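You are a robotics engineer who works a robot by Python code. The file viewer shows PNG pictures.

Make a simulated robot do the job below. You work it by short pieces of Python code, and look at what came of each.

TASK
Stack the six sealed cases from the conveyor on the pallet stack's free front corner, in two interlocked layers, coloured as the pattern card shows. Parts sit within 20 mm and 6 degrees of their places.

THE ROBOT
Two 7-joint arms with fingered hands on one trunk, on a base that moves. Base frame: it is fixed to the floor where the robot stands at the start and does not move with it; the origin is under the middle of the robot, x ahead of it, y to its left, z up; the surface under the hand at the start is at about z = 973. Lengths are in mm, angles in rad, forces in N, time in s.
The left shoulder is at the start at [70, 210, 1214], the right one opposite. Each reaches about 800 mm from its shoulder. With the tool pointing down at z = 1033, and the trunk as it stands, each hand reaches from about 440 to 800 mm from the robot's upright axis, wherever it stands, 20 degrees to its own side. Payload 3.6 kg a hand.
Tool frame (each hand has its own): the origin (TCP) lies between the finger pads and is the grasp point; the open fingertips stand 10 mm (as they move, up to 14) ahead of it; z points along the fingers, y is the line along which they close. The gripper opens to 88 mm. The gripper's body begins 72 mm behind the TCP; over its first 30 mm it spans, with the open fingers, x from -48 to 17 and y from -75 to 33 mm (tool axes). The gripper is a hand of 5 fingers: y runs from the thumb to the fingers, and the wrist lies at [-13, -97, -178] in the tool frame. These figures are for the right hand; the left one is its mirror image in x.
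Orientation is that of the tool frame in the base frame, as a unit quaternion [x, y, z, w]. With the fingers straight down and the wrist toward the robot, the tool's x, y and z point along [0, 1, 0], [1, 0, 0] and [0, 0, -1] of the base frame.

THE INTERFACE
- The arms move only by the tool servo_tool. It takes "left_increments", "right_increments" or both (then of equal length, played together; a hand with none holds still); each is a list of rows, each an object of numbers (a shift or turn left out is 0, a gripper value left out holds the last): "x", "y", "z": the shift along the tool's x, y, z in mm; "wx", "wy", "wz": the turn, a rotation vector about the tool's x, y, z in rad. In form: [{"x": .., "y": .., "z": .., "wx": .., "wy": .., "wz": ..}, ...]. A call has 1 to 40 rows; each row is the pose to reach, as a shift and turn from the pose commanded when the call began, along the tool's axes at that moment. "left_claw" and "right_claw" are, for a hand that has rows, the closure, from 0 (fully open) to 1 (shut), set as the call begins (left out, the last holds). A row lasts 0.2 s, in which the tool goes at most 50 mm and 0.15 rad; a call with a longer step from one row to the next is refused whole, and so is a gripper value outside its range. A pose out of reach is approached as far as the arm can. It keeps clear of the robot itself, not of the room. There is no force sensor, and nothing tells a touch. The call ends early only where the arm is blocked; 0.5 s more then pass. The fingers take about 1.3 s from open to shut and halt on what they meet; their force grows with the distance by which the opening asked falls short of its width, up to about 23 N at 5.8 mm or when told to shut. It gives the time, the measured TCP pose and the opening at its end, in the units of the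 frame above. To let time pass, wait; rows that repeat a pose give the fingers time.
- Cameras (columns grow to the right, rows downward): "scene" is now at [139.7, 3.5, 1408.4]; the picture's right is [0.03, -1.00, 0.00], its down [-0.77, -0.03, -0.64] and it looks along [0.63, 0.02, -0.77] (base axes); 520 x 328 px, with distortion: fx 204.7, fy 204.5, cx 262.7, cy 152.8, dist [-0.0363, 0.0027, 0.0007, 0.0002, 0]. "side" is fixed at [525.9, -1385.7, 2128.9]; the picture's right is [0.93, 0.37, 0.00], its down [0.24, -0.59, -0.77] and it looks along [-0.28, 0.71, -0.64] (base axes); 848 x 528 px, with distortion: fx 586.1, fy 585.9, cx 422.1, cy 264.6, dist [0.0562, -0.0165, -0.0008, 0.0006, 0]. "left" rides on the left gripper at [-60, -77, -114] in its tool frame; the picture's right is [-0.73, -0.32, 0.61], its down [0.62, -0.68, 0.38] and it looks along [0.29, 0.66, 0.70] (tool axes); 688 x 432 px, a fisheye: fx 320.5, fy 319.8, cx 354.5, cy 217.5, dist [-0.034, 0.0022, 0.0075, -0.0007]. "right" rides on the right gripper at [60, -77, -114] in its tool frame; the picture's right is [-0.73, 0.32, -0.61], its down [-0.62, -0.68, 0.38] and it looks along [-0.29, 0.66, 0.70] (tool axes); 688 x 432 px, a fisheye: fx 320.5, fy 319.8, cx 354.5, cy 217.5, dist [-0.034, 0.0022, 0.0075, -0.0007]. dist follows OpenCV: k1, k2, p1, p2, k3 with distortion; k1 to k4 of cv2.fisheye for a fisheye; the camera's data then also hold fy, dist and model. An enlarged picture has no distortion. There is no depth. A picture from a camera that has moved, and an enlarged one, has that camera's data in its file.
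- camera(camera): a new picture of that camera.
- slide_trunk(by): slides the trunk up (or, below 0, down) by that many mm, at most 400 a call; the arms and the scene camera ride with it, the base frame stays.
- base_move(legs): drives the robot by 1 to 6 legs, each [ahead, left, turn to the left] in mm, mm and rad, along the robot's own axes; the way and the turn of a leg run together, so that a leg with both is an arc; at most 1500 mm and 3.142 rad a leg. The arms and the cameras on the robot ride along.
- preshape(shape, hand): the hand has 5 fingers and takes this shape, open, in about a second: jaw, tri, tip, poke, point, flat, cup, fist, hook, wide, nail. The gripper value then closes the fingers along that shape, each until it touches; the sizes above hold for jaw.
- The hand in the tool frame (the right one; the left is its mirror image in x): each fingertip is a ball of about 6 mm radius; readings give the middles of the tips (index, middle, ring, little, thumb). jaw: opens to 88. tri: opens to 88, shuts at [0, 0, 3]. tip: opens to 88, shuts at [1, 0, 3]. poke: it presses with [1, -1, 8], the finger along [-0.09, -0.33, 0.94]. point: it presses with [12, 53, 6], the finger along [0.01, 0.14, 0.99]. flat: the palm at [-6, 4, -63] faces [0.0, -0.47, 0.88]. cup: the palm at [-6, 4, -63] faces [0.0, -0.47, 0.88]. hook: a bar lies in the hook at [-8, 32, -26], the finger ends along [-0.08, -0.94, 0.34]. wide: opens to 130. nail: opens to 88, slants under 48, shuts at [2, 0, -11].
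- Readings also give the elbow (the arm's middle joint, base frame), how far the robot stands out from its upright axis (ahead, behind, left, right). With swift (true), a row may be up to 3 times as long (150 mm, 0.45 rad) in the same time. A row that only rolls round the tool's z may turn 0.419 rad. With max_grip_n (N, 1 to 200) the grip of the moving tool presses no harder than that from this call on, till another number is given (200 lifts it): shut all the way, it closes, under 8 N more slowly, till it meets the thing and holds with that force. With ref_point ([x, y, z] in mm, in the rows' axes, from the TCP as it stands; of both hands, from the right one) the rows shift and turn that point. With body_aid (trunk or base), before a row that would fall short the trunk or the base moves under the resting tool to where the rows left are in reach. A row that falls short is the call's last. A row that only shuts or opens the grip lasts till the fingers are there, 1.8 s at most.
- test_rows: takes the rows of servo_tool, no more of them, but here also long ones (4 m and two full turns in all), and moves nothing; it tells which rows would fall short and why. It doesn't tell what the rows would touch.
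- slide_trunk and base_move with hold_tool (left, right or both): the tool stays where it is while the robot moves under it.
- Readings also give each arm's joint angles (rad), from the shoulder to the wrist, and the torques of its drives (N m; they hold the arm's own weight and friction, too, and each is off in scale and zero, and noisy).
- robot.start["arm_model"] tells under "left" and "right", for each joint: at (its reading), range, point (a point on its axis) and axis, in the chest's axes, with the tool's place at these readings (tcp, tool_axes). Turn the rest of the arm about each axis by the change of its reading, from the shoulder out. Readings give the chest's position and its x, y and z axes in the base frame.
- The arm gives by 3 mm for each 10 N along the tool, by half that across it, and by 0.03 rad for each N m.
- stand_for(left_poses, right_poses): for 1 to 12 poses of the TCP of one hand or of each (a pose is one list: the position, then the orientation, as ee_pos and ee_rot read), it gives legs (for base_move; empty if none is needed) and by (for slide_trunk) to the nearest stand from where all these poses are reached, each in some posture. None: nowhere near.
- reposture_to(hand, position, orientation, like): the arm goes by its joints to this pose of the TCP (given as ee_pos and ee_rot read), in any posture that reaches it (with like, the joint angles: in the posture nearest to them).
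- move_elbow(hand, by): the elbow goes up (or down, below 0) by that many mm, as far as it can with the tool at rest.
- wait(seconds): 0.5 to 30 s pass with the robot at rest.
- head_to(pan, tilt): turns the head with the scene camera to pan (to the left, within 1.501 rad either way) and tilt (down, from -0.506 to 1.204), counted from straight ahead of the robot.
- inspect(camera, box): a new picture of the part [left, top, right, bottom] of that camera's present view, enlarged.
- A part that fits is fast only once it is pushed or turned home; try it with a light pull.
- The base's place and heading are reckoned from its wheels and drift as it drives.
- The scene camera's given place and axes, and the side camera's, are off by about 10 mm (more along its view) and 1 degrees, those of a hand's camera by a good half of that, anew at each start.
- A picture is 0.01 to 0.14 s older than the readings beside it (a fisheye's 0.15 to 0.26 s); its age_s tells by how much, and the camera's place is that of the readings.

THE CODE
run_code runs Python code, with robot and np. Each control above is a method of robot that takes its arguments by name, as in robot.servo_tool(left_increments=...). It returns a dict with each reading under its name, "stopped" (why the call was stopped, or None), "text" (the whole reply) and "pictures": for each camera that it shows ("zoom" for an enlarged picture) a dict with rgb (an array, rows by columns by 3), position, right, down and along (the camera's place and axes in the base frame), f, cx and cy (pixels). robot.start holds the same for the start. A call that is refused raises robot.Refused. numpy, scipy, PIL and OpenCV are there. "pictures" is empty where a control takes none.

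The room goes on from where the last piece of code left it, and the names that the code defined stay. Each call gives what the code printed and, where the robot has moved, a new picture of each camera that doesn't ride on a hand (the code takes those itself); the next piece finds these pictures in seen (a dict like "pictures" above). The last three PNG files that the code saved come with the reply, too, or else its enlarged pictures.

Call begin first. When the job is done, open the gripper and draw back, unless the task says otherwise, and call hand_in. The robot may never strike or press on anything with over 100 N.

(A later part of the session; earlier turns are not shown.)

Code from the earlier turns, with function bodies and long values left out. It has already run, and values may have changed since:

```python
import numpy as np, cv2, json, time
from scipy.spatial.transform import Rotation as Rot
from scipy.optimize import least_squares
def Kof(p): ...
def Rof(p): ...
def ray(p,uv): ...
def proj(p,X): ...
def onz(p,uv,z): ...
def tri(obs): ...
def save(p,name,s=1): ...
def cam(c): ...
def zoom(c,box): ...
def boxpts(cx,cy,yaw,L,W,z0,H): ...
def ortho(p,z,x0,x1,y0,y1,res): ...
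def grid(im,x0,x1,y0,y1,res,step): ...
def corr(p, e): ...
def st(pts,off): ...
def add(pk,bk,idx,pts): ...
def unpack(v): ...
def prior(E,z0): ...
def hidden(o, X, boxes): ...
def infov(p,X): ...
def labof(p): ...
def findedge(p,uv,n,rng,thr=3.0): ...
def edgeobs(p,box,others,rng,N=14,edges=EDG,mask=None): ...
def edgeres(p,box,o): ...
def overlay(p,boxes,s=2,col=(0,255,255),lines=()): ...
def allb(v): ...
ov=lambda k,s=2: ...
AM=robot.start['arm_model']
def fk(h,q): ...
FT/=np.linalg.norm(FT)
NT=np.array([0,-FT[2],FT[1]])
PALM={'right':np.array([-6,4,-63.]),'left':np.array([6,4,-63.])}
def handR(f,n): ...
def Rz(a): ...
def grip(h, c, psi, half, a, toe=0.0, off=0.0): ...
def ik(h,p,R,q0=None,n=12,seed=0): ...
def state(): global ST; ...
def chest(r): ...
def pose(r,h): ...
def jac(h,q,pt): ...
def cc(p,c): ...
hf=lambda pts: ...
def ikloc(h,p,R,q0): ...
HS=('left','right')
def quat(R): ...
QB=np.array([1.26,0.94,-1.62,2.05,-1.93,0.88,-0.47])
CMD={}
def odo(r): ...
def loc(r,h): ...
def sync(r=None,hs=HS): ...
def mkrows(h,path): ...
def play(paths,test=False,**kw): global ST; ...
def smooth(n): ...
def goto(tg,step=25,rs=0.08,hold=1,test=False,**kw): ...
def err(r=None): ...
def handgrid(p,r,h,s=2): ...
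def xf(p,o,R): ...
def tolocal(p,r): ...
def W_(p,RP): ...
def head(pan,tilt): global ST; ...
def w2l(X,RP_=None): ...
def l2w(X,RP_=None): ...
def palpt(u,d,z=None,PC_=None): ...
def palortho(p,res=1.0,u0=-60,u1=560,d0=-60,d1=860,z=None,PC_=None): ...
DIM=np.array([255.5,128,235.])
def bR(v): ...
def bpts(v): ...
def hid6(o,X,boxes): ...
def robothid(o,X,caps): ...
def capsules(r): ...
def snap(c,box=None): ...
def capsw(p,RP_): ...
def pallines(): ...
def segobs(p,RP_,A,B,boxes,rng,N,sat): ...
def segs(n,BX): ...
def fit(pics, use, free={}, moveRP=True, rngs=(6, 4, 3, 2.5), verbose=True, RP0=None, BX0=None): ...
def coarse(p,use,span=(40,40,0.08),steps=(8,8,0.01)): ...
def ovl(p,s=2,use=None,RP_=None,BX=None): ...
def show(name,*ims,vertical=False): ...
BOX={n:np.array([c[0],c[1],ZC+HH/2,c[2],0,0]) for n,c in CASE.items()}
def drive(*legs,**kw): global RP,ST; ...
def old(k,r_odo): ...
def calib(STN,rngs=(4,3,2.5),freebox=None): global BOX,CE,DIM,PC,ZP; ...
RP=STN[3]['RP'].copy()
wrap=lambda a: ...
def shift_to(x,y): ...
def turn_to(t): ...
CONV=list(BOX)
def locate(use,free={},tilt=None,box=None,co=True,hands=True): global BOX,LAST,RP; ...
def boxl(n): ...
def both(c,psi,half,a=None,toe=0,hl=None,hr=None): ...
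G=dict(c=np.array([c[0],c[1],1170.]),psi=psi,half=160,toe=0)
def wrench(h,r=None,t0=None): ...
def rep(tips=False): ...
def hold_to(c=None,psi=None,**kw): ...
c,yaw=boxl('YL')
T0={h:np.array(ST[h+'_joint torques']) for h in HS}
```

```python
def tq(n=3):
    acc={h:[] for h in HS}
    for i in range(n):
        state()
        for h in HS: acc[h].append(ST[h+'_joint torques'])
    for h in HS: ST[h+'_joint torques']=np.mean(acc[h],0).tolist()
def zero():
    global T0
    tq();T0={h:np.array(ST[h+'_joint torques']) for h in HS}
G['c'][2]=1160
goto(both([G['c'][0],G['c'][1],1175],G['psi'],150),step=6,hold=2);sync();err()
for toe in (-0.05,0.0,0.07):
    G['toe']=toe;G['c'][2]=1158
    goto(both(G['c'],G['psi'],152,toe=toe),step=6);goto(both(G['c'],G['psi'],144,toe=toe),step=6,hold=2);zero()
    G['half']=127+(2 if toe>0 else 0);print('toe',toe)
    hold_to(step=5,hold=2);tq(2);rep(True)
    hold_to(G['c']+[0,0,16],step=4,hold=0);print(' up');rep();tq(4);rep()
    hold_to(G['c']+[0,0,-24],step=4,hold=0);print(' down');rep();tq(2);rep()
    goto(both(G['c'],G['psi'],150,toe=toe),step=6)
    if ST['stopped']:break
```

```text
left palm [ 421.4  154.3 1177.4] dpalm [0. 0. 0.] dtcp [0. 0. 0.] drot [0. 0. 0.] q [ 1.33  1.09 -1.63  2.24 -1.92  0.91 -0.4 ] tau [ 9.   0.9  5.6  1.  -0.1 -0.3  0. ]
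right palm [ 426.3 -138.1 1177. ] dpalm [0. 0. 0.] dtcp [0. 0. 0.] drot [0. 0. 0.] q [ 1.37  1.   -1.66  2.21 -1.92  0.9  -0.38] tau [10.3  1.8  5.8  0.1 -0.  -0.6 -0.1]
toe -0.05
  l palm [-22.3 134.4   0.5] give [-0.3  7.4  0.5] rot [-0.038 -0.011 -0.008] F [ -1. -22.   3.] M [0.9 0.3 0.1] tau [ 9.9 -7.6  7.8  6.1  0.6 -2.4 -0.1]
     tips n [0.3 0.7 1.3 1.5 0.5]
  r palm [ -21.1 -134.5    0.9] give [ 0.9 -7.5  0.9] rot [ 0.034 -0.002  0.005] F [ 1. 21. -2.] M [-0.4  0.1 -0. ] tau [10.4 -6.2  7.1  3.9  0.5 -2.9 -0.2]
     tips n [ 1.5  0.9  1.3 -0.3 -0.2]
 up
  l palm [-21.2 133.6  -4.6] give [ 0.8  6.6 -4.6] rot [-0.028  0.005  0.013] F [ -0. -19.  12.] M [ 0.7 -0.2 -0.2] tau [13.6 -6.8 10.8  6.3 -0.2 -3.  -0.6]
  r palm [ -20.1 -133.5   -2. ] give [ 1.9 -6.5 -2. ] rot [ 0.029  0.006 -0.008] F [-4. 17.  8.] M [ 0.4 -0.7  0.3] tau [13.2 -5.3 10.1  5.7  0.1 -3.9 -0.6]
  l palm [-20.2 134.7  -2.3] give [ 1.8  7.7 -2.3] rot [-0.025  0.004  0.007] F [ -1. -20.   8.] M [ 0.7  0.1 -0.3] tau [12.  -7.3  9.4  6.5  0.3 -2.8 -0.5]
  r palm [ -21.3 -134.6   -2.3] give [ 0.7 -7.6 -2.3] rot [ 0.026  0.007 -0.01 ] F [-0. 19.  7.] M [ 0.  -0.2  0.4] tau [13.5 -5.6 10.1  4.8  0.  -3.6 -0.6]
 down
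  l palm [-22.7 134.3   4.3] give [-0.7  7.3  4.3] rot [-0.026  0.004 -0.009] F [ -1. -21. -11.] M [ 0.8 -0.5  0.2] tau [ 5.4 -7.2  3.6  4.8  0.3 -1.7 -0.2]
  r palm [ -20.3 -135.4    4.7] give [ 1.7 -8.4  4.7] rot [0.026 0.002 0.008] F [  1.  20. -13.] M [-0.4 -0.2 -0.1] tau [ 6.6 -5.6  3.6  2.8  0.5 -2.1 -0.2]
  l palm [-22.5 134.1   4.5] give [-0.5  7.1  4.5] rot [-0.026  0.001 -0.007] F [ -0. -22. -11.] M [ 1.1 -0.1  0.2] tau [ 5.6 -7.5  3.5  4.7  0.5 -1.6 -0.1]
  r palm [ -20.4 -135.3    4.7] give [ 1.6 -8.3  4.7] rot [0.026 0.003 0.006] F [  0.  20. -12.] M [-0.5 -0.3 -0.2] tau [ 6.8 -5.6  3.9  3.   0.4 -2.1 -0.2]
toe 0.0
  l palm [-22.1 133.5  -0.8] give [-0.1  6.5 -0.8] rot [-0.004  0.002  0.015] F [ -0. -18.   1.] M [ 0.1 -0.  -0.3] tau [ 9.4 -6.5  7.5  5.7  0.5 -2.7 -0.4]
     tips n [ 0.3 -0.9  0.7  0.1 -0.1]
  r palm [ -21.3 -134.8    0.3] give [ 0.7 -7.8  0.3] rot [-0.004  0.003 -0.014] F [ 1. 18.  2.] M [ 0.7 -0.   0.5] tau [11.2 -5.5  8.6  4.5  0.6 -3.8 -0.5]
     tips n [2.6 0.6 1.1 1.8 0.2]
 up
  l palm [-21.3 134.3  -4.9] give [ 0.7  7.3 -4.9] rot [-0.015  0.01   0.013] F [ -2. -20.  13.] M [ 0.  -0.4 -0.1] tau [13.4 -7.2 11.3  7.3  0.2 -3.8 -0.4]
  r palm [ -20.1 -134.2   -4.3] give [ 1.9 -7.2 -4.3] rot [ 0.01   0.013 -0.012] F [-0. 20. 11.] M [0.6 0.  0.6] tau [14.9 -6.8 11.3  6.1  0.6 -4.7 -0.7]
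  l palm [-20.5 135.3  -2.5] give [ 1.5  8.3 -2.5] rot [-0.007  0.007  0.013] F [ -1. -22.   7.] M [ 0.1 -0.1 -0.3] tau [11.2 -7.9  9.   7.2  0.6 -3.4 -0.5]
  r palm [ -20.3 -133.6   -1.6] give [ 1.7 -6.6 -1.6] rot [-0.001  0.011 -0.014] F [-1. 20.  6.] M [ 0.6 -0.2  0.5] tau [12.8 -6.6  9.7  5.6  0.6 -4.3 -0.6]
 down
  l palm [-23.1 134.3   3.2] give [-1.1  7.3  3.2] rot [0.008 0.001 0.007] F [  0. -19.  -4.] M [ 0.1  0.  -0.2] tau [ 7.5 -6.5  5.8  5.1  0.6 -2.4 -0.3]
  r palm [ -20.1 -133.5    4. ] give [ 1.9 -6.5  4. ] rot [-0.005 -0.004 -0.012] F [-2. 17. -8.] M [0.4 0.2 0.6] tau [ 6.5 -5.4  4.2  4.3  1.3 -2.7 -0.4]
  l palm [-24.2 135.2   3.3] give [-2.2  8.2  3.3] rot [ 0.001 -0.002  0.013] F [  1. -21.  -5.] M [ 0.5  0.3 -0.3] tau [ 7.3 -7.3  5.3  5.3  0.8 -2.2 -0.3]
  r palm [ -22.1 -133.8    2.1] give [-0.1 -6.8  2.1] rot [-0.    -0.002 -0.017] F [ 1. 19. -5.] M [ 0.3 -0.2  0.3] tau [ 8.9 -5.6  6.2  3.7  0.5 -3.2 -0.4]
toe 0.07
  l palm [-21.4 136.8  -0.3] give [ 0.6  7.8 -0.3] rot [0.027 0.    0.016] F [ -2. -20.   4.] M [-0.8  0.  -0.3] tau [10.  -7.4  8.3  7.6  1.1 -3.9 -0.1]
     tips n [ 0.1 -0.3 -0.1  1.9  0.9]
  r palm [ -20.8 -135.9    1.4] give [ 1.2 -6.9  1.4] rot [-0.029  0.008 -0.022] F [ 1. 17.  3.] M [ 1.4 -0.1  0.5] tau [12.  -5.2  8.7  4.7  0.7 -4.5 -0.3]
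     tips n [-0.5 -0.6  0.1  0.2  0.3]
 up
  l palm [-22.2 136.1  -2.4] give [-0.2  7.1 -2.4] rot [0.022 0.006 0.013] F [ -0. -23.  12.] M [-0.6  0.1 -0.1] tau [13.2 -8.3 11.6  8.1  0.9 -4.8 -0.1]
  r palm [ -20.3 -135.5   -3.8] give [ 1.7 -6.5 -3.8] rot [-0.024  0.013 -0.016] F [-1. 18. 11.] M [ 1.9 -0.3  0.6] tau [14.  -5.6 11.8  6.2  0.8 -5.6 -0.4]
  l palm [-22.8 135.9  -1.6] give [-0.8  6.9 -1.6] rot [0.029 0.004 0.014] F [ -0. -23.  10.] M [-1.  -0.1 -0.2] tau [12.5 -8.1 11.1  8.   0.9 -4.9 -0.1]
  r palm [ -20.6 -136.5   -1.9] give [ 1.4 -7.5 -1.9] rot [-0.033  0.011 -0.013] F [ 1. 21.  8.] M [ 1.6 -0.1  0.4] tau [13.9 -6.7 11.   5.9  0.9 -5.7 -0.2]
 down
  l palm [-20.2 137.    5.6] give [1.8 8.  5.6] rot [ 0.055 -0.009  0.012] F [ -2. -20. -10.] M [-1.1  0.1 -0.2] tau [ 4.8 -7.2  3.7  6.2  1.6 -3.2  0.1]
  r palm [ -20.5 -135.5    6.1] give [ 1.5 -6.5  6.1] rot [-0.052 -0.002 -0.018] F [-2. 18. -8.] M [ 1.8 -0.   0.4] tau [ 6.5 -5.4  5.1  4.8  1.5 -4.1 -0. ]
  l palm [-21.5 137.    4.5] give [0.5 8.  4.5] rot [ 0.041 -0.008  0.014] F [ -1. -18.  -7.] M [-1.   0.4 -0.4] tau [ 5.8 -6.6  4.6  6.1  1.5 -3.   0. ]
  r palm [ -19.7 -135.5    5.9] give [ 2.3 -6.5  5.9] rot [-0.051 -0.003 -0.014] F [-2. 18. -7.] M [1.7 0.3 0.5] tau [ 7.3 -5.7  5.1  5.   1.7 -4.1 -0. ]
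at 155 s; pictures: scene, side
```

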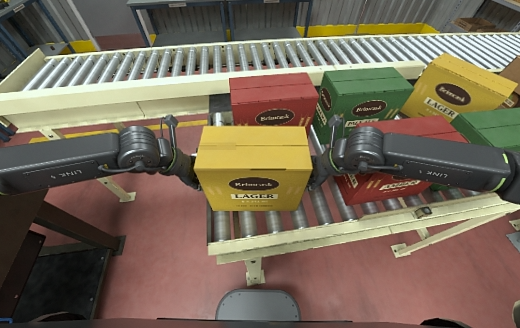

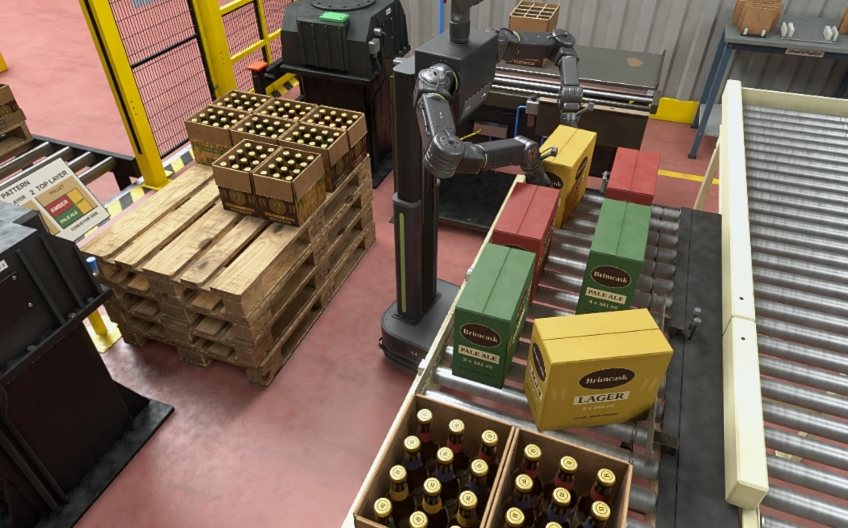

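```python
def ikel(h,p,R,q0,ez):
    rg=np.array(AM[h]['range'])
    def f(q):
        pp,RR,pts,_=fk(h,q);return np.r_[pp-p,200*Rot.from_matrix(RR@R.T).as_rotvec(),0.05*(pts[3][2]-ez)]
    s=least_squares(f,np.clip(q0,rg[:,0]+1e-3,rg[:,1]-1e-3),bounds=(rg[:,0],rg[:,1]),max_nfev=80)
    return s.x,np.abs(s.fun[:6]).max()
def loadtau(h,q,N=60,Wt=24.5,fc=-15):
    pp,RR,pts,axs=fk(h,q);lat=RR[:,0]*(1 if h=='right' else -1)
    J=jac(h,q,pp+RR@(PALM[h]+FT*fc+NT*6)+25*lat);return J[:3].T@(RR@NT*N+[0,0,Wt]),pts
q=np.array(ST['right_joint angles']);print(loadtau('right',q,20,0,-20)[0],loadtau('right',q,38.5,24,20)[0])
for dz in (-240,-330):
 for a in (1.5,1.3,1.0,0.7,0.4):
    p,R=grip('right',[450,0,dz],0,134,a,0,-22);q0,_=ikloc('right',p,R,QB);print('dz',dz,'a',a,'free',q0.round(2),fk('right',q0)[2][3].round())
    for ez in (100,30,-40,-110,-180,-250):
        q,e=ikel('right',p,R,q0,ez);t,pts=loadtau('right',q)
        if e<1: print('     ',pts[3].round(),q.round(2),t.round(1))
```

```text
[ 0.348 -8.468  1.579  5.142  0.536 -2.109 -0.572] [  9.848 -17.653  12.508  13.361   0.562  -7.692  -1.55 ]
dz -240 a 1.5 free [ 1.43  0.92 -1.74  2.06 -1.64  0.94 -0.48] [ 273. -438.  -33.]
      [ 307. -377.  100.] [ 2.06  0.62 -2.54  2.06 -1.23  0.39 -0.6 ] [  9.4 -13.2  25.4   8.1   0.   -7.7  -2. ]
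      [ 290. -422.   30.] [ 1.77  0.83 -2.16  2.06 -1.51  0.7  -0.48] [  9.4 -19.5  20.3  12.5   1.   -8.2  -2. ]
      [ 271. -438.  -40.] [ 1.39  0.92 -1.69  2.06 -1.66  0.97 -0.48] [  9.4 -25.5  14.2  15.1   2.2  -8.2  -2. ]
      [ 251. -432. -110.] [ 0.98  0.89 -1.2   2.06 -1.78  1.23 -0.52] [  9.4 -27.8   7.3  16.4   3.5  -8.   -2. ]
      [ 236. -415. -157.] [ 0.74  0.8  -0.9   2.06 -1.88  1.41 -0.57] [  9.4 -27.    2.2  16.4   4.5  -7.8  -2. ]
      [ 236. -415. -157.] [ 0.74  0.8  -0.9   2.06 -1.88  1.41 -0.58] [  9.5 -27.    2.2  16.5   4.5  -7.8  -2. ]
dz -240 a 1.3 free [ 1.32  0.97 -1.65  2.16 -1.95  0.91 -0.37] [ 258. -447.  -51.]
      [ 303. -383.   99.] [ 2.06  0.65 -2.57  2.16 -1.99  0.33  0.04] [  9.3 -13.   24.9   8.7  -2.3  -9.1  -2. ]
      [ 283. -428.   30.] [ 1.78  0.86 -2.2   2.16 -1.91  0.62 -0.21] [  9.3 -19.1  19.9  13.1  -1.   -9.1  -2. ]
      [ 262. -446.  -40.] [ 1.39  0.96 -1.73  2.16 -1.94  0.88 -0.35] [  9.3 -25.2  13.8  15.9   0.5  -8.8  -2. ]
      [ 238. -442. -110.] [ 0.95  0.94 -1.22  2.16 -2.01  1.12 -0.48] [  9.3 -27.4   7.   17.2   2.2  -8.4  -2. ]
      [ 213. -414. -180.] [ 0.59  0.79 -0.78  2.16 -2.1   1.38 -0.62] [  9.3 -25.4  -0.8  17.1   4.1  -7.9  -2. ]
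      [ 209. -407. -190.] [ 0.55  0.76 -0.73  2.16 -2.12  1.41 -0.64] [  9.4 -24.9  -2.   17.    4.4  -7.8  -2. ]
dz -240 a 1.0 free [ 1.    1.01 -1.4   2.27 -2.42  0.94 -0.3 ] [ 228. -455.  -97.]
      [ 301. -395.   79.] [ 1.99  0.69 -2.57  2.27 -2.86  0.55  0.66] [  9.1 -14.3  23.4  10.2  -5.2  -6.   -2. ]
      [ 282. -429.   30.] [ 1.8   0.86 -2.32  2.27 -2.64  0.63  0.29] [  9.2 -18.5  19.7  13.6  -4.   -8.1  -2. ]
      [ 253. -453.  -40.] [ 1.4   1.   -1.85  2.27 -2.48  0.79 -0.08] [  9.2 -24.6  13.6  16.7  -2.1  -9.   -2. ]
      [ 222. -453. -110.] [ 0.91  1.   -1.3   2.27 -2.42  0.97 -0.35] [  9.2 -26.9   6.6  18.4   0.1  -8.9  -2. ]
      [ 189. -429. -180.] [ 0.5   0.86 -0.82  2.27 -2.42  1.16 -0.6 ] [  9.2 -23.9  -1.2  18.6   2.6  -8.3  -2. ]
      [ 153. -369. -250.] [ 0.23  0.58 -0.46  2.27 -2.48  1.39 -0.89] [  9.2 -19.7 -10.3  16.5   5.4  -6.9  -2. ]
dz -240 a 0.7 free [ 0.21  0.77 -0.64  2.32 -2.77  1.02 -0.75] [ 138. -411. -223.]
      [ 189. -452. -147.] [ 0.62  0.99 -1.13  2.32 -2.86  0.9  -0.34] [  8.9 -24.8   2.4  19.6  -0.6  -8.9  -1.9]
      [ 167. -440. -180.] [ 0.42  0.91 -0.9   2.32 -2.82  0.95 -0.51] [  8.9 -22.4  -1.5  19.6   0.7  -8.7  -1.9]
      [ 119. -383. -250.] [ 0.1   0.64 -0.5   2.32 -2.74  1.08 -0.91] [  8.9 -16.9 -10.9  17.8   3.9  -7.1  -1.9]
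dz -240 a 0.4 free [-0.21  0.15 -0.17  2.3  -2.75  0.88 -1.64] [  31. -253. -303.]
      [  51. -321. -287.] [-0.15  0.39 -0.3   2.3  -2.86  0.79 -1.32] [  8.7 -11.3 -18.3  15.3   3.9  -4.7  -1.8]
      [  50. -318. -288.] [-0.16  0.39 -0.3   2.3  -2.86  0.8  -1.33] [  8.7 -11.3 -18.4  15.1   4.   -4.6  -1.8]
      [  50. -316. -289.] [-0.16  0.38 -0.3   2.3  -2.86  0.8  -1.33] [  8.7 -11.2 -18.6  15.    4.   -4.5  -1.8]
dz -330 a 1.5 free [ 1.13  0.86 -1.65  1.91 -1.82  0.87 -0.55] [ 266. -425.  -96.]
      [ 336. -357.   39.] [ 1.8   0.55 -2.57  1.91 -1.47  0.25 -0.46] [  9.4 -17.6  26.8  10.3  -1.   -8.3  -2. ]
      [ 331. -366.   30.] [ 1.77  0.59 -2.51  1.91 -1.52  0.3  -0.45] [  9.4 -18.5  26.1  11.3  -0.8  -8.3  -2. ]
      [ 296. -413.  -40.] [ 1.45  0.8  -2.06  1.91 -1.71  0.64 -0.48] [  9.4 -25.3  19.3  16.8   0.8  -8.2  -2. ]
      [ 259. -425. -110.] [ 1.04  0.86 -1.54  1.91 -1.85  0.93 -0.57] [  9.4 -30.4  11.3  19.6   2.6  -7.8  -2. ]
      [ 219. -409. -180.] [ 0.64  0.78 -1.02  1.91 -1.99  1.21 -0.69] [  9.4 -30.5   2.3  20.2   4.6  -7.2  -2. ]
      [ 192. -379. -226.] [ 0.42  0.64 -0.71  1.91 -2.12  1.41 -0.79] [  9.4 -28.5  -4.4  19.1   6.   -6.5  -2. ]
dz -330 a 1.3 free [ 0.98  0.9  -1.53  2.   -2.15  0.84 -0.45] [ 245. -434. -117.]
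      [ 331. -366.   32.] [ 1.78  0.58 -2.57  2.   -2.5   0.29  0.43] [  9.3 -18.   25.9  11.2  -3.2  -7.9  -2. ]
      [ 330. -369.   30.] [ 1.77  0.59 -2.55  2.   -2.48  0.3   0.4 ] [  9.3 -18.2  25.8  11.5  -3.2  -8.1  -2. ]
      [ 291. -419.  -40.] [ 1.46  0.82 -2.11  2.   -2.16  0.57 -0.17] [  9.3 -25.   19.   17.3  -1.3  -9.1  -2. ]
      [ 249. -434. -110.] [ 1.02  0.9  -1.58  2.   -2.14  0.82 -0.43] [  9.3 -30.2  10.9  20.3   0.9  -8.6  -2. ]
      [ 205. -419. -180.] [ 0.59  0.83 -1.04  2.   -2.2   1.08 -0.65] [  9.3 -29.8   1.7  21.1   3.3  -7.7  -2. ]
      [ 158. -366. -250.] [ 0.25  0.58 -0.58  2.   -2.33  1.36 -0.9 ] [  9.3 -25.7  -9.   19.    6.   -6.3  -2. ]
dz -330 a 1.0 free [ 0.47  0.86 -1.03  2.09 -2.58  0.89 -0.57] [ 179. -428. -188.]
      [ 282. -425.  -53.] [ 1.4   0.85 -2.15  2.09 -2.86  0.62  0.27] [  9.1 -25.6  17.5  18.   -3.9  -8.2  -2. ]
      [ 280. -426.  -56.] [ 1.38  0.86 -2.13  2.09 -2.86  0.63  0.25] [  9.1 -25.9  17.2  18.2  -3.9  -8.2  -2. ]
      [ 240. -441. -110.] [ 1.02  0.94 -1.7   2.09 -2.7   0.71 -0.12] [  9.2 -29.7  10.7  20.9  -1.9  -9.1  -2. ]
      [ 185. -431. -180.] [ 0.52  0.88 -1.1   2.09 -2.59  0.87 -0.52] [  9.2 -28.7   1.1  22.2   1.   -8.6  -2. ]
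      [ 128. -380. -250.] [ 0.14  0.64 -0.6   2.09 -2.57  1.08 -0.91] [  9.2 -23.3 -10.   20.4   4.4  -6.8  -2. ]
dz -330 a 0.7 free [-0.15  0.33 -0.3   2.1  -2.75  0.9  -1.37] [  50. -303. -293.]
      [  96. -382. -254.] [ 0.02  0.65 -0.6   2.1  -2.86  0.78 -0.91] [  8.9 -20.5 -11.9  20.8   2.4  -7.1  -1.9]
      [  93. -379. -257.] [ 0.    0.63 -0.58  2.1  -2.86  0.78 -0.93] [  8.9 -20.2 -12.4  20.5   2.5  -7.   -1.9]
dz -330 a 0.4 free [-0.3   0.1  -0.14  2.05 -2.59  0.6  -1.92] [   6. -238. -301.]
      [  30. -315. -288.] [-0.23  0.38 -0.35  2.04 -2.86  0.48 -1.4 ] [  8.7 -14.9 -20.4  16.9   1.9  -4.   -1.8]
      [  29. -314. -288.] [-0.23  0.37 -0.34  2.04 -2.86  0.48 -1.41] [  8.7 -14.8 -20.4  16.8   1.9  -4.   -1.8]
      [  29. -313. -288.] [-0.23  0.37 -0.34  2.04 -2.86  0.48 -1.41] [  8.7 -14.8 -20.5  16.8   2.   -4.   -1.8]
      [  29. -312. -288.] [-0.23  0.37 -0.34  2.04 -2.86  0.48 -1.41] [  8.7 -14.8 -20.5  16.7   2.   -3.9  -1.8]
      [  28. -312. -288.] [-0.23  0.37 -0.34  2.05 -2.86  0.48 -1.42] [  8.7 -14.8 -20.6  16.7   2.   -3.9  -1.8]
      [  28. -311. -289.] [-0.23  0.36 -0.34  2.05 -2.86  0.49 -1.42] [  8.7 -14.8 -20.6  16.6   2.   -3.9  -1.8]
at 155 s; pictures: none, as the robot has not moved
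```

```python
A_=1.5;OFF=-25
def lever():
    out=[]
    for h in HS:
        p,R=loc(ST,h);Rg=Rz(G['psi']);w=wrench(h);sg=1 if h=='left' else -1
        N=-sg*(Rg.T@w[:3])[1];dt=np.array(ST[h+'_joint torques'])-T0[h]
        toe=np.arcsin(-sg*(Rg.T@(R@FT))[1]);yawh=np.arcsin((Rg.T@(R@NT))[0])
        out.append('%s half %.1f toe %.3f yaw %.3f N %.0f Fz %.0f t5 %.1f t6 %.1f t7 %.1f lev %.3f'%(h[0],sg*(Rg.T@(p+R@PALM[h]-G['c']))[1],toe,yawh,N,w[2],dt[4],dt[5],dt[6],-dt[5]/max(N,1)))
    return ' | '.join(out)
c,yaw=boxl('YL');TOP=c[2]+DIM[2]/2;print(c,yaw,TOP)
for depth in (40,55,70,85):
    for toe in (-0.05,-0.12):
        G['toe']=toe;G['c'][2]=TOP-depth
        goto(both(G['c'],G['psi'],160,toe=toe),step=8);goto(both(G['c'],G['psi'],153,toe=toe),step=6,hold=2);zero()
        G['half']=128+(depth-40)*(-toe-0.05)*0.9
        hold_to(step=5,hold=2);tq(2);print(depth,toe,G['half'],lever())
        if depth==85: show('a.png',snap('left')['rgb'],snap('right')['rgb']);show('b.png',snap('scene',[130,80,390,230])['rgb'])
        if ST['stopped']:break
        goto(both(G['c'],G['psi'],160,toe=toe),step=8)
err()
```

```text
[ 448.829    9.202 1096.817] 1.5927089890207498 1213.9145292916294
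40 -0.05 128.0 l half 133.7 toe -0.037 yaw 0.012 N 17 Fz -1 t5 0.9 t6 -1.7 t7 -0.4 lev 0.105 | r half 133.7 toe -0.035 yaw 0.014 N 14 Fz 1 t5 0.7 t6 -2.2 t7 -0.4 lev 0.162
40 -0.12 128.0 l half 135.0 toe -0.090 yaw 0.013 N 20 Fz 1 t5 0.9 t6 -1.9 t7 -0.4 lev 0.091 | r half 134.8 toe -0.093 yaw 0.019 N 20 Fz -2 t5 0.9 t6 -2.2 t7 -0.4 lev 0.111
55 -0.05 128.0 l half 134.5 toe -0.024 yaw 0.012 N 18 Fz -2 t5 0.7 t6 -1.5 t7 -0.2 lev 0.081 | r half 134.9 toe -0.029 yaw 0.009 N 18 Fz -3 t5 0.2 t6 -2.0 t7 -0.3 lev 0.109
55 -0.12 128.945 l half 136.6 toe -0.067 yaw 0.001 N 22 Fz -2 t5 0.5 t6 -1.6 t7 0.0 lev 0.073 | r half 136.6 toe -0.069 yaw 0.003 N 21 Fz -2 t5 0.8 t6 -1.8 t7 0.0 lev 0.089
70 -0.05 128.0 l half 134.4 toe -0.018 yaw 0.012 N 19 Fz 2 t5 0.4 t6 -1.8 t7 -0.3 lev 0.097 | r half 134.6 toe -0.020 yaw 0.007 N 16 Fz -0 t5 0.6 t6 -1.8 t7 -0.2 lev 0.114
70 -0.12 129.89 l half 137.1 toe -0.068 yaw -0.001 N 19 Fz -1 t5 0.7 t6 -1.3 t7 -0.0 lev 0.069 | r half 137.1 toe -0.068 yaw 0.004 N 19 Fz -2 t5 0.4 t6 -1.8 t7 0.1 lev 0.093
85 -0.05 128.0 l half 137.8 toe 0.018 yaw 0.001 N 24 Fz -0 t5 0.4 t6 -1.4 t7 0.1 lev 0.058 | r half 137.3 toe 0.016 yaw -0.001 N 21 Fz -1 t5 0.6 t6 -1.4 t7 -0.0 lev 0.068
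85 -0.12 130.835 l half 142.1 toe -0.044 yaw 0.002 N 25 Fz -0 t5 0.6 t6 -1.5 t7 0.1 lev 0.061 | r half 141.3 toe -0.042 yaw 0.007 N 24 Fz -3 t5 0.5 t6 -1.7 t7 -0.0 lev 0.073
left palm [ 420.9  168.9 1130.1] dpalm [0.6 0.1 1.2] dtcp [0.6 0.  1.3] drot [-0.003  0.003  0.002] q [ 1.31  1.   -1.7   2.09 -1.8   1.02 -0.46] tau [10.1  1.3  5.7  1.5 -0.  -0.1  0.1]
right palm [ 425.1 -150.6 1129.6] dpalm [-0.8  0.5  0.7] dtcp [-0.7  0.5  0.8] drot [ 0.002  0.005 -0.004] q [ 1.35  0.91 -1.74  2.06 -1.79  1.02 -0.43] tau [10.4  2.4  5.8  0.5  0.  -0.4  0. ]
at 219 s; pictures: scene, side, a.png, b.png
```

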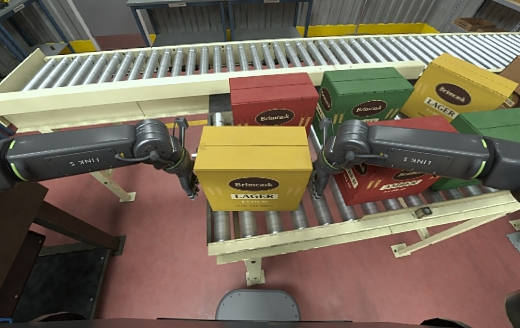

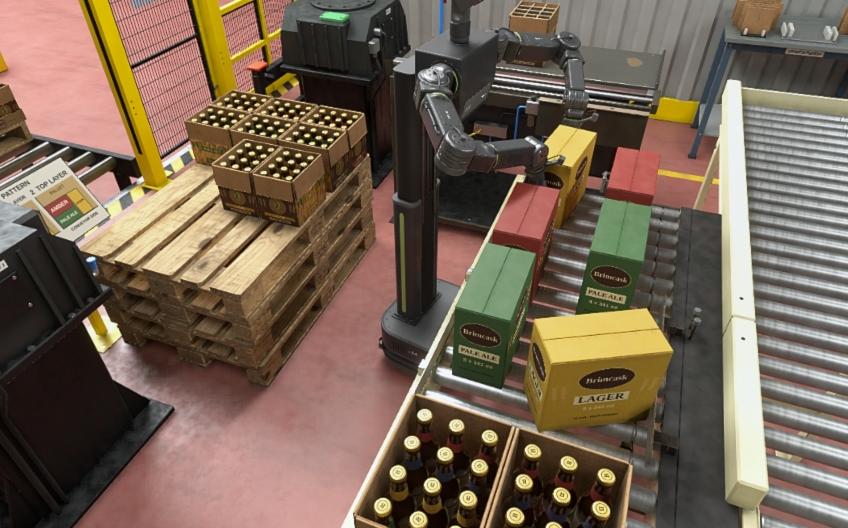

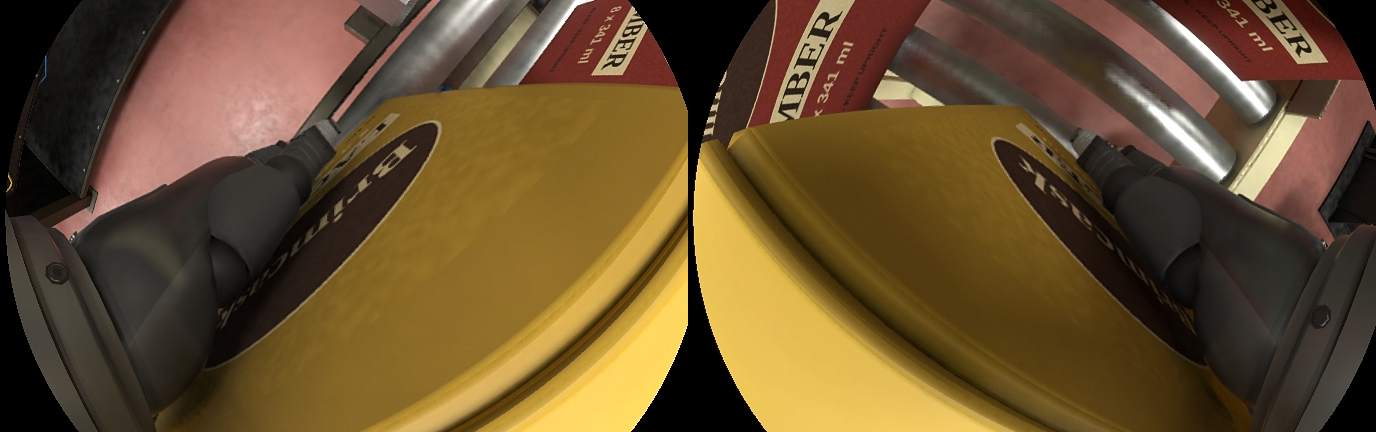

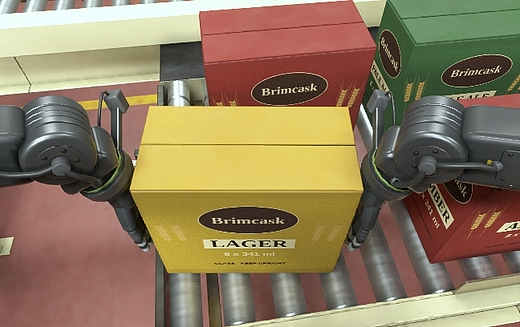

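```python
OFF=-10;G['toe']=-0.08;G['c'][2]=TOP-60
goto(both(G['c'],G['psi'],158,toe=G['toe']),step=8);goto(both(G['c'],G['psi'],148,toe=G['toe']),step=6,hold=2);zero()
for half in (124,118,114,111,108):
    G['half']=half;hold_to(step=5,hold=4);print(half,lever());rep()
    if ST['stopped']:break
```

```text
124 l half 136.6 toe -0.021 yaw 0.005 N 28 Fz 2 t5 1.2 t6 -2.1 t7 -0.1 lev 0.075 | r half 134.3 toe -0.024 yaw 0.005 N 25 Fz 1 t5 1.2 t6 -2.4 t7 -0.1 lev 0.094
  l palm [ -9.7 136.6  -1.2] give [ 0.3 12.6 -1.2] rot [-0.059 -0.005 -0.001] F [ -2. -28.   2.] M [ 1.5 -0.   0.1] tau [ 10.5 -10.5   7.8   7.1   1.2  -2.3  -0. ]
  r palm [  -8.1 -134.3    0.1] give [  1.9 -10.3   0.1] rot [ 0.056 -0.004  0.001] F [-2. 25.  1.] M [-0.8  0.  -0.1] tau [11.7 -8.5  7.9  5.3  1.3 -2.8 -0.1]
118 l half 133.8 toe -0.010 yaw 0.013 N 43 Fz 0 t5 1.0 t6 -3.7 t7 -0.4 lev 0.087 | r half 133.8 toe -0.009 yaw 0.011 N 39 Fz 3 t5 2.3 t6 -4.0 t7 -0.3 lev 0.105
  l palm [ -9.4 133.8   0.6] give [ 0.6 15.8  0.6] rot [-0.07  -0.003  0.007] F [  3. -43.   0.] M [ 2.1 -0.1  0.1] tau [ 11.4 -16.1   9.6   8.4   1.   -3.9  -0.3]
  r palm [  -8.6 -133.8    0.8] give [  1.4 -15.8   0.8] rot [ 0.072 -0.006 -0.005] F [-2. 39.  3.] M [-0.7  0.3  0.2] tau [ 11.1 -14.3  10.1   8.7   2.4  -4.5  -0.4]
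STOPPED stopped in row 3 (left hand): the arm was blocked; the commanded pose is now the measured one
114 l half 137.4 toe 0.008 yaw 0.021 N 3 Fz -1 t5 0.2 t6 -0.7 t7 -0.1 lev 0.247 | r half 134.7 toe 0.008 yaw 0.012 N 2 Fz -0 t5 0.3 t6 -0.6 t7 -0.1 lev 0.262
  l palm [ -9.4 137.4  -2. ] give [ 0.6 23.4 -2. ] rot [-0.09  -0.001  0.015] F [ 0. -3. -1.] M [-0.4 -0.1 -0.1] tau [10.4 -0.7  6.   1.6  0.2 -0.9 -0.1]
  r palm [  -9.1 -134.7   -1. ] give [  0.9 -20.7  -1. ] rot [ 0.089  0.004 -0.006] F [-1.  2. -0.] M [ 0.4 -0.2  0.1] tau [11.2  0.6  6.3  0.9  0.4 -1.1 -0.2]
at 228 s; pictures: scene, side
```

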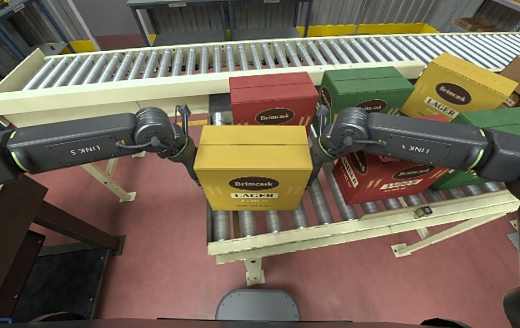

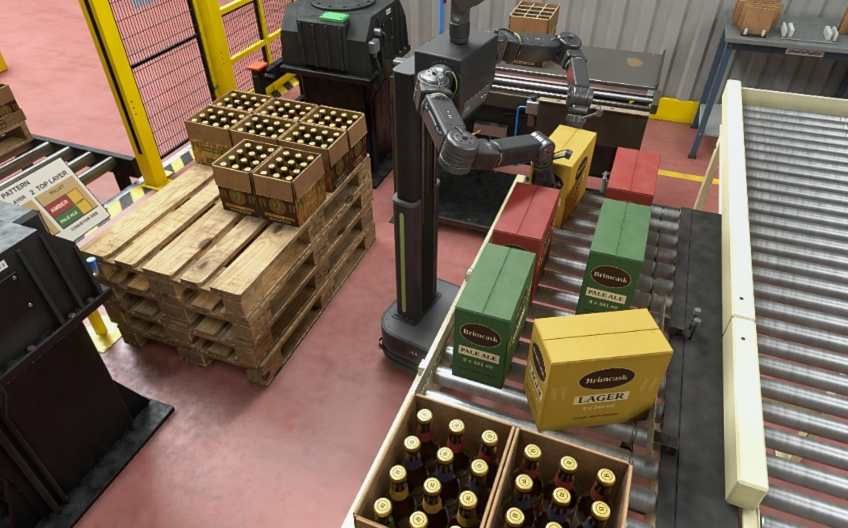

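```python
def free_sync():
    sync();goto(both(G['c'],G['psi'],160,toe=G['toe']),step=6,hold=2);sync()
def Fz(): return [round(float(wrench(h)[2]),1) for h in HS]
def Nn(): return [round(float((Rz(G['psi']).T@wrench(h)[:3])[1]*(-1 if h=='left' else 1)),1) for h in HS]
def gv():
    return np.mean([(Rz(G['psi']).T@(loc(ST,h)[0]-CMD[h][0]))*[1,1 if h=='left' else -1,1] for h in HS],0).round(1)
def line(t): print('  ',t,'N',Nn(),'Fz',Fz(),'give',gv(),'t',ST['t'])
G['toe']=0.0;G['c'][2]=TOP-55;free_sync()
G['half']=150;hold_to(step=5,hold=2);zero()
print('free air')
hold_to(G['c']+[0,0,16],step=4,hold=0);line('up');tq(2);line('..');ST=robot.wait(seconds=3);line('..')
hold_to(G['c']+[0,0,-16],step=4,hold=0);line('down');tq(2);line('..');ST=robot.wait(seconds=3);line('..')
print('pads');G['toe']=0.25;G['half']=172;hold_to(step=5);G['half']=165;hold_to(step=5,hold=2);zero()
G['half']=147;hold_to(step=5,hold=2);tq(2);print(lever());rep(True)
hold_to(G['c']+[0,0,20],step=4,hold=0);line('up');tq(2);line('..');ST=robot.wait(seconds=3);line('..');ST=robot.wait(seconds=6);line('..');rep(True)
show('a.png',snap('left')['rgb'],snap('right')['rgb'])
hold_to(G['c']+[0,0,-30],step=4,hold=0);line('down');tq(2);line('..');ST=robot.wait(seconds=3);line('..');rep(True)
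G['half']=172;hold_to(step=5)
```

```text
free air
   up N [0.6, 0.8] Fz [0.0, 0.3] give [-0.1  0.1  0.7] t 234.6
   .. N [0.5, 0.0] Fz [-0.3, 0.1] give [-0.   0.   0.6] t 235.6
   .. N [0.7, 0.5] Fz [-0.4, -0.4] give [-0.   0.   0.6] t 238.6
   down N [1.3, 2.2] Fz [-1.3, -1.3] give [ 0.6  0.5 -0.1] t 239.9
   .. N [-0.3, -0.1] Fz [0.5, 0.2] give [ 0.8  0.4 -0.2] t 240.9
   .. N [-0.0, 0.9] Fz [-0.5, -0.3] give [ 0.8  0.5 -0.2] t 243.9
pads
l half 151.5 toe 0.220 yaw -0.015 N 11 Fz 1 t5 1.2 t6 -1.5 t7 -0.0 lev 0.134 | r half 152.7 toe 0.212 yaw -0.021 N 13 Fz -0 t5 1.4 t6 -2.1 t7 -0.0 lev 0.163
  l palm [ -9.8 151.5   1.9] give [0.2 4.5 1.9] rot [0.03  0.003 0.002] F [ -1. -11.   1.] M [-0.6 -0.1  0.1] tau [ 9.8 -2.9  7.   4.6  1.4 -1.8  0. ]
     tips n [-0.3 -1.9 -0.1 -0.2 -0.2]
  r palm [  -9.7 -152.7    2.2] give [ 0.3 -5.7  2.2] rot [-0.038 -0.001  0.003] F [ 0. 13. -0.] M [1.2 0.  0. ] tau [10.9 -2.9  7.2  3.5  1.7 -2.7 -0.1]
     tips n [ 3.3  0.6  3.2  1.6 -0.6]
   up N [13.5, 11.9] Fz [9.2, 7.6] give [ 0.6  4.5 -2.2] t 252.2
   .. N [15.7, 13.9] Fz [9.0, 5.8] give [ 0.5  6.3 -2.3] t 253.2
   .. N [18.1, 16.4] Fz [6.4, 4.5] give [ 0.5  7.4 -2. ] t 256.2
   .. N [14.4, 15.0] Fz [5.2, 4.9] give [ 0.6  6.4 -2.5] t 262.2
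  l palm [ -9.4 153.   -1.1] give [ 0.6  6.  -1.1] rot [0.031 0.003 0.005] F [ -0. -14.   5.] M [-0.9  0.1 -0.1] tau [11.2 -4.3  8.6  5.4  1.9 -2.6 -0. ]
     tips n [-1.   0.3  0.4 -0.2 -0.2]
  r palm [  -9.4 -153.1    0.7] give [ 0.6 -6.1  0.7] rot [-0.041 -0.001  0.003] F [ 0. 15.  5.] M [1.8 0.3 0.2] tau [12.1 -3.9  9.4  4.4  2.5 -3.6 -0.1]
     tips n [ 0.7  1.8  1.7  1.6 -0.6]
   down N [17.3, 14.6] Fz [-9.1, -7.3] give [1.1 7.3 1.4] t 264.4
   .. N [15.4, 13.9] Fz [-7.4, -6.9] give [1.7 6.3 1.9] t 265.4
   .. N [16.2, 13.2] Fz [-6.8, -4.7] give [1.7 6.4 1.6] t 268.4
  l palm [ -7.9 153.6   4.2] give [2.1 6.6 4.2] rot [ 0.041 -0.001 -0.004] F [  1. -16.  -7.] M [-0.9  0.2 -0.1] tau [ 7.  -5.   5.   4.7  1.6 -1.8  0. ]
     tips n [-0.6  1.6  1.  -0.2 -0.2]
  r palm [  -8.5 -152.1    4.4] give [ 1.5 -5.1  4.4] rot [-0.047 -0.004  0.   ] F [-2. 13. -5.] M [ 1.2 -0.1 -0.1] tau [ 8.5 -3.   5.7  3.7  1.7 -2.4 -0.1]
     tips n [ 1.6  2.   1.2  1.6 -0.6]
at 270 s; pictures: scene, side, a.png
```

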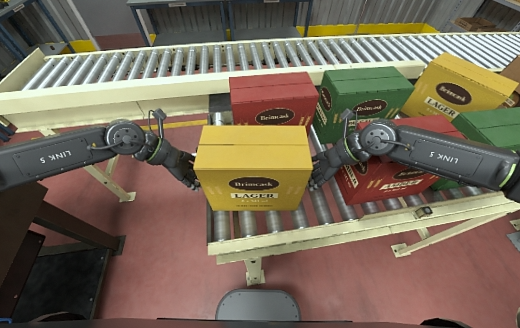

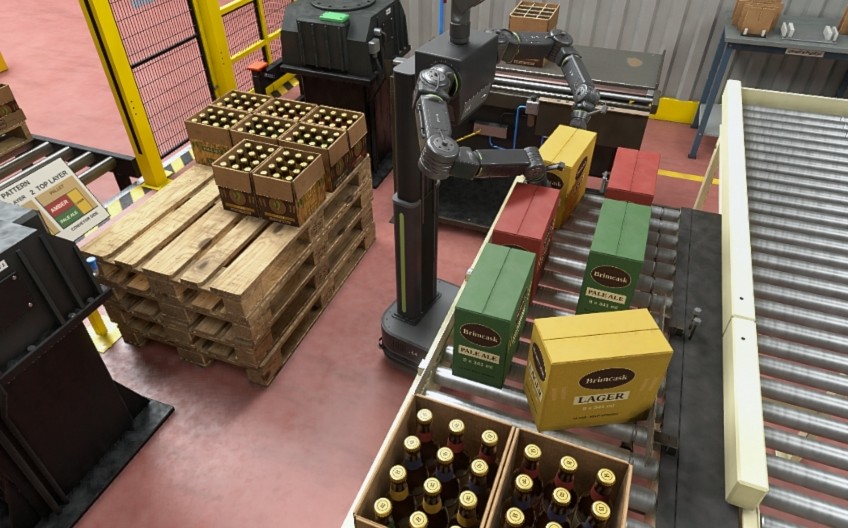

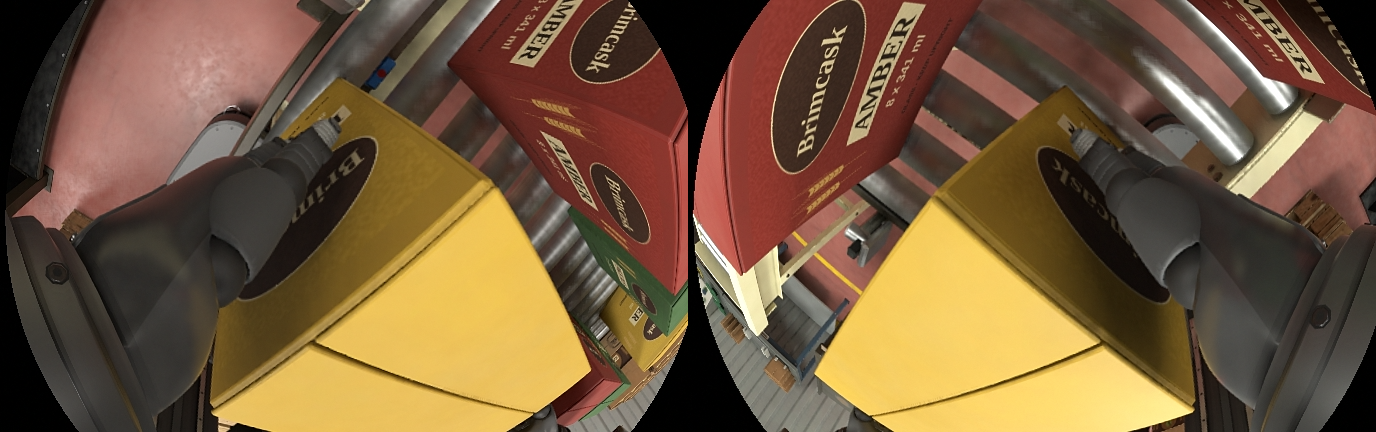

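```python
def thresh(start=120,toe=-0.08,pre=None):
    G['toe']=toe;G['c'][2]=TOP-60;G['half']=160;hold_to(step=6,hold=2);sync()
    if pre: pre();G['half']=160;hold_to(step=6,hold=2)
    G['half']=148;hold_to(step=6,hold=2);zero();print('elbow',ST['left_elbow'],ST['left_joint angles'])
    for half in np.arange(start,104,-1.0):
        G['half']=half;hold_to(step=5,hold=3)
        if ST['stopped']:break
        print(half,'N',Nn(),'give',gv(),np.round(ST['left_joint torques'],1),np.round(ST['right_joint torques'],1))
    sync();G['half']=160;hold_to(step=6,hold=2);sync()
thresh()
def up():
    global ST
    for h in HS: ST=robot.move_elbow(hand=h,by=70)
    sync()
thresh(pre=up)
```

```text
elbow [213.1, 816.4, 1356.6] [1.349, 0.976, -1.648, 2.066, -1.707, 1.049, -0.48]
120.0 N [41.3, 36.4] give [-0.3 12.3  4.4] [ 11.5 -15.7   9.8   9.9   1.5  -3.9  -0.3] [ 10.8 -13.3   9.1   8.    1.9  -4.3  -0.4]
119.0 N [42.9, 38.8] give [-0.3 13.4  4.4] [ 10.8 -16.4  10.   10.2   1.4  -4.3  -0.5] [ 11.4 -14.1   9.8   8.    1.5  -4.8  -0.6]
118.0 N [46.2, 43.1] give [ 0.2 14.2  4.7] [ 11.8 -17.9  10.8  11.3   1.9  -4.5  -0.4] [ 10.5 -15.6   9.1   8.2   1.6  -4.9  -0.5]
STOPPED stopped in row 4 (left hand): the arm was blocked; the commanded pose is now the measured one
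elbow [228.9, 801.0, 1424.1] [1.773, 0.899, -2.162, 2.075, -1.569, 0.771, -0.464]
120.0 N [35.5, 37.2] give [ 0.2 13.1  3.9] [  9.7 -13.1  10.9   8.2   1.2  -3.2  -0.3] [ 11.3 -12.1  12.2   6.2   1.3  -4.2  -0.4]
119.0 N [38.0, 38.0] give [ 0.  13.9  4. ] [ 10.3 -13.7  12.3   8.1   1.1  -3.6  -0.4] [ 11.4 -12.   13.3   5.7   1.2  -4.4  -0.4]
118.0 N [43.6, 42.0] give [ 0.1 14.8  4. ] [  9.3 -15.9  12.    9.9   1.4  -3.8  -0.5] [ 10.7 -13.3  13.3   6.7   1.2  -4.8  -0.4]
117.0 N [45.9, 44.5] give [ 0.  15.5  4.1] [  9.6 -16.6  12.4  10.4   1.4  -4.1  -0.4] [ 10.8 -14.   13.8   6.8   1.   -5.2  -0.4]
116.0 N [48.1, 46.3] give [ 0.1 15.3  3.8] [  9.3 -17.   13.3   9.4   1.2  -4.3  -0.6] [ 11.1 -15.1  13.9   7.1   1.4  -5.2  -0.6]
STOPPED stopped in row 2 (right hand): the arm was blocked; the commanded pose is now the measured one
at 303 s; pictures: scene, side
```

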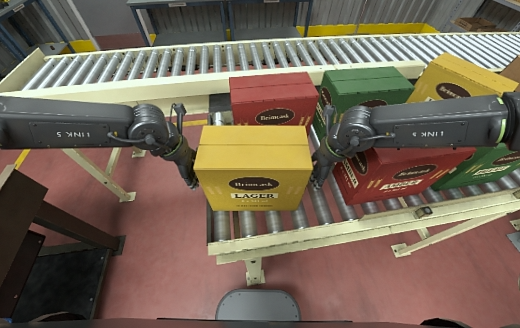

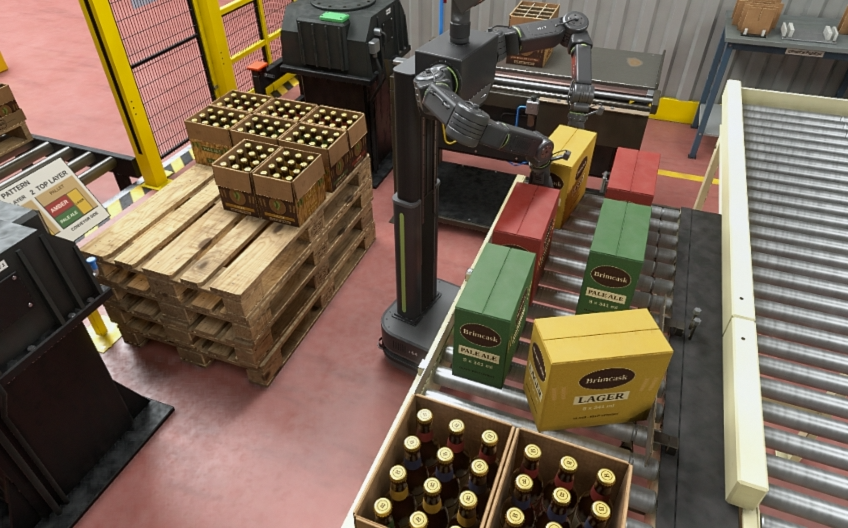

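```python
def casez(n='YL',box=[130,60,390,230],use=None):
    global BOX
    s=snap('scene',box);_,B_=fit([s],[n],{n:range(6)},moveRP=False,verbose=False,rngs=(8,5,3));BOX=B_
    v=BOX[n];return np.r_[w2l(v[:3]).round(1),round(wrap(v[3]-RP[2]),3),v[4:].round(3)]
pics=locate(CONV,{'YL':range(6)},co=False,box=[130,40,390,230],hands=False)
c,yaw=boxl('YL');G['c']=np.array([c[0],c[1],TOP-62]);G['psi']=yaw-np.pi/2;G['toe']=-0.04;OFF=-12
G['half']=148;hold_to(step=6,hold=2);zero()
G['half']=121.5;hold_to(step=5,hold=2);tq(3);line('squeeze');print(casez())
for i in range(6):
    hold_to(G['c']+[0,0,3],step=4,hold=1)
    if ST['stopped']:break
    tq(2);line('up %d'%(3*i+3));print('     ',casez())
```

```text
fit n=661 med=0.25 inl=0.94 RP [-125.823  426.603   -0.153] {'YL': [318.738, 367.806, 1096.72, 1.433, -0.011, -0.003]}
   squeeze N [31.7, 32.2] Fz [-2.5, -3.1] give [ 0.4 11.7  2.6] t 309.3
[ 448.7      9.3   1096.3      1.587    0.001   -0.001]
   up 3 N [33.7, 35.5] Fz [8.5, 4.7] give [ 0.5 11.   0.6] t 311.3
      [ 447.1      8.6   1098.2      1.592   -0.018   -0.007]
   up 6 N [35.6, 35.7] Fz [14.5, 13.6] give [ 1.  11.  -1.6] t 313.3
      [ 447.7      9.2   1096.4      1.588   -0.016   -0.003]
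   up 9 N [34.5, 36.1] Fz [16.0, 12.0] give [ 1.2 11.7 -2.5] t 315.4
      [ 448.8     10.4   1096.5      1.592   -0.005   -0.003]
   up 12 N [34.1, 33.4] Fz [18.4, 11.2] give [ 1.2 11.3 -3.4] t 317.4
      [ 448.1      9.5   1096.9      1.596   -0.015   -0.005]
   up 15 N [33.4, 34.3] Fz [15.9, 16.2] give [ 1.7 11.  -4.2] t 319.4
      [ 447.3      9.1   1098.       1.6     -0.017   -0.009]
   up 18 N [34.1, 34.3] Fz [19.5, 16.4] give [ 2.  10.4 -3.9] t 321.4
      [ 448.2     10.    1096.5      1.585   -0.016   -0.005]
at 321 s; pictures: scene, side, 381_zoom.png, 385_zoom.png, 389_zoom.png
```

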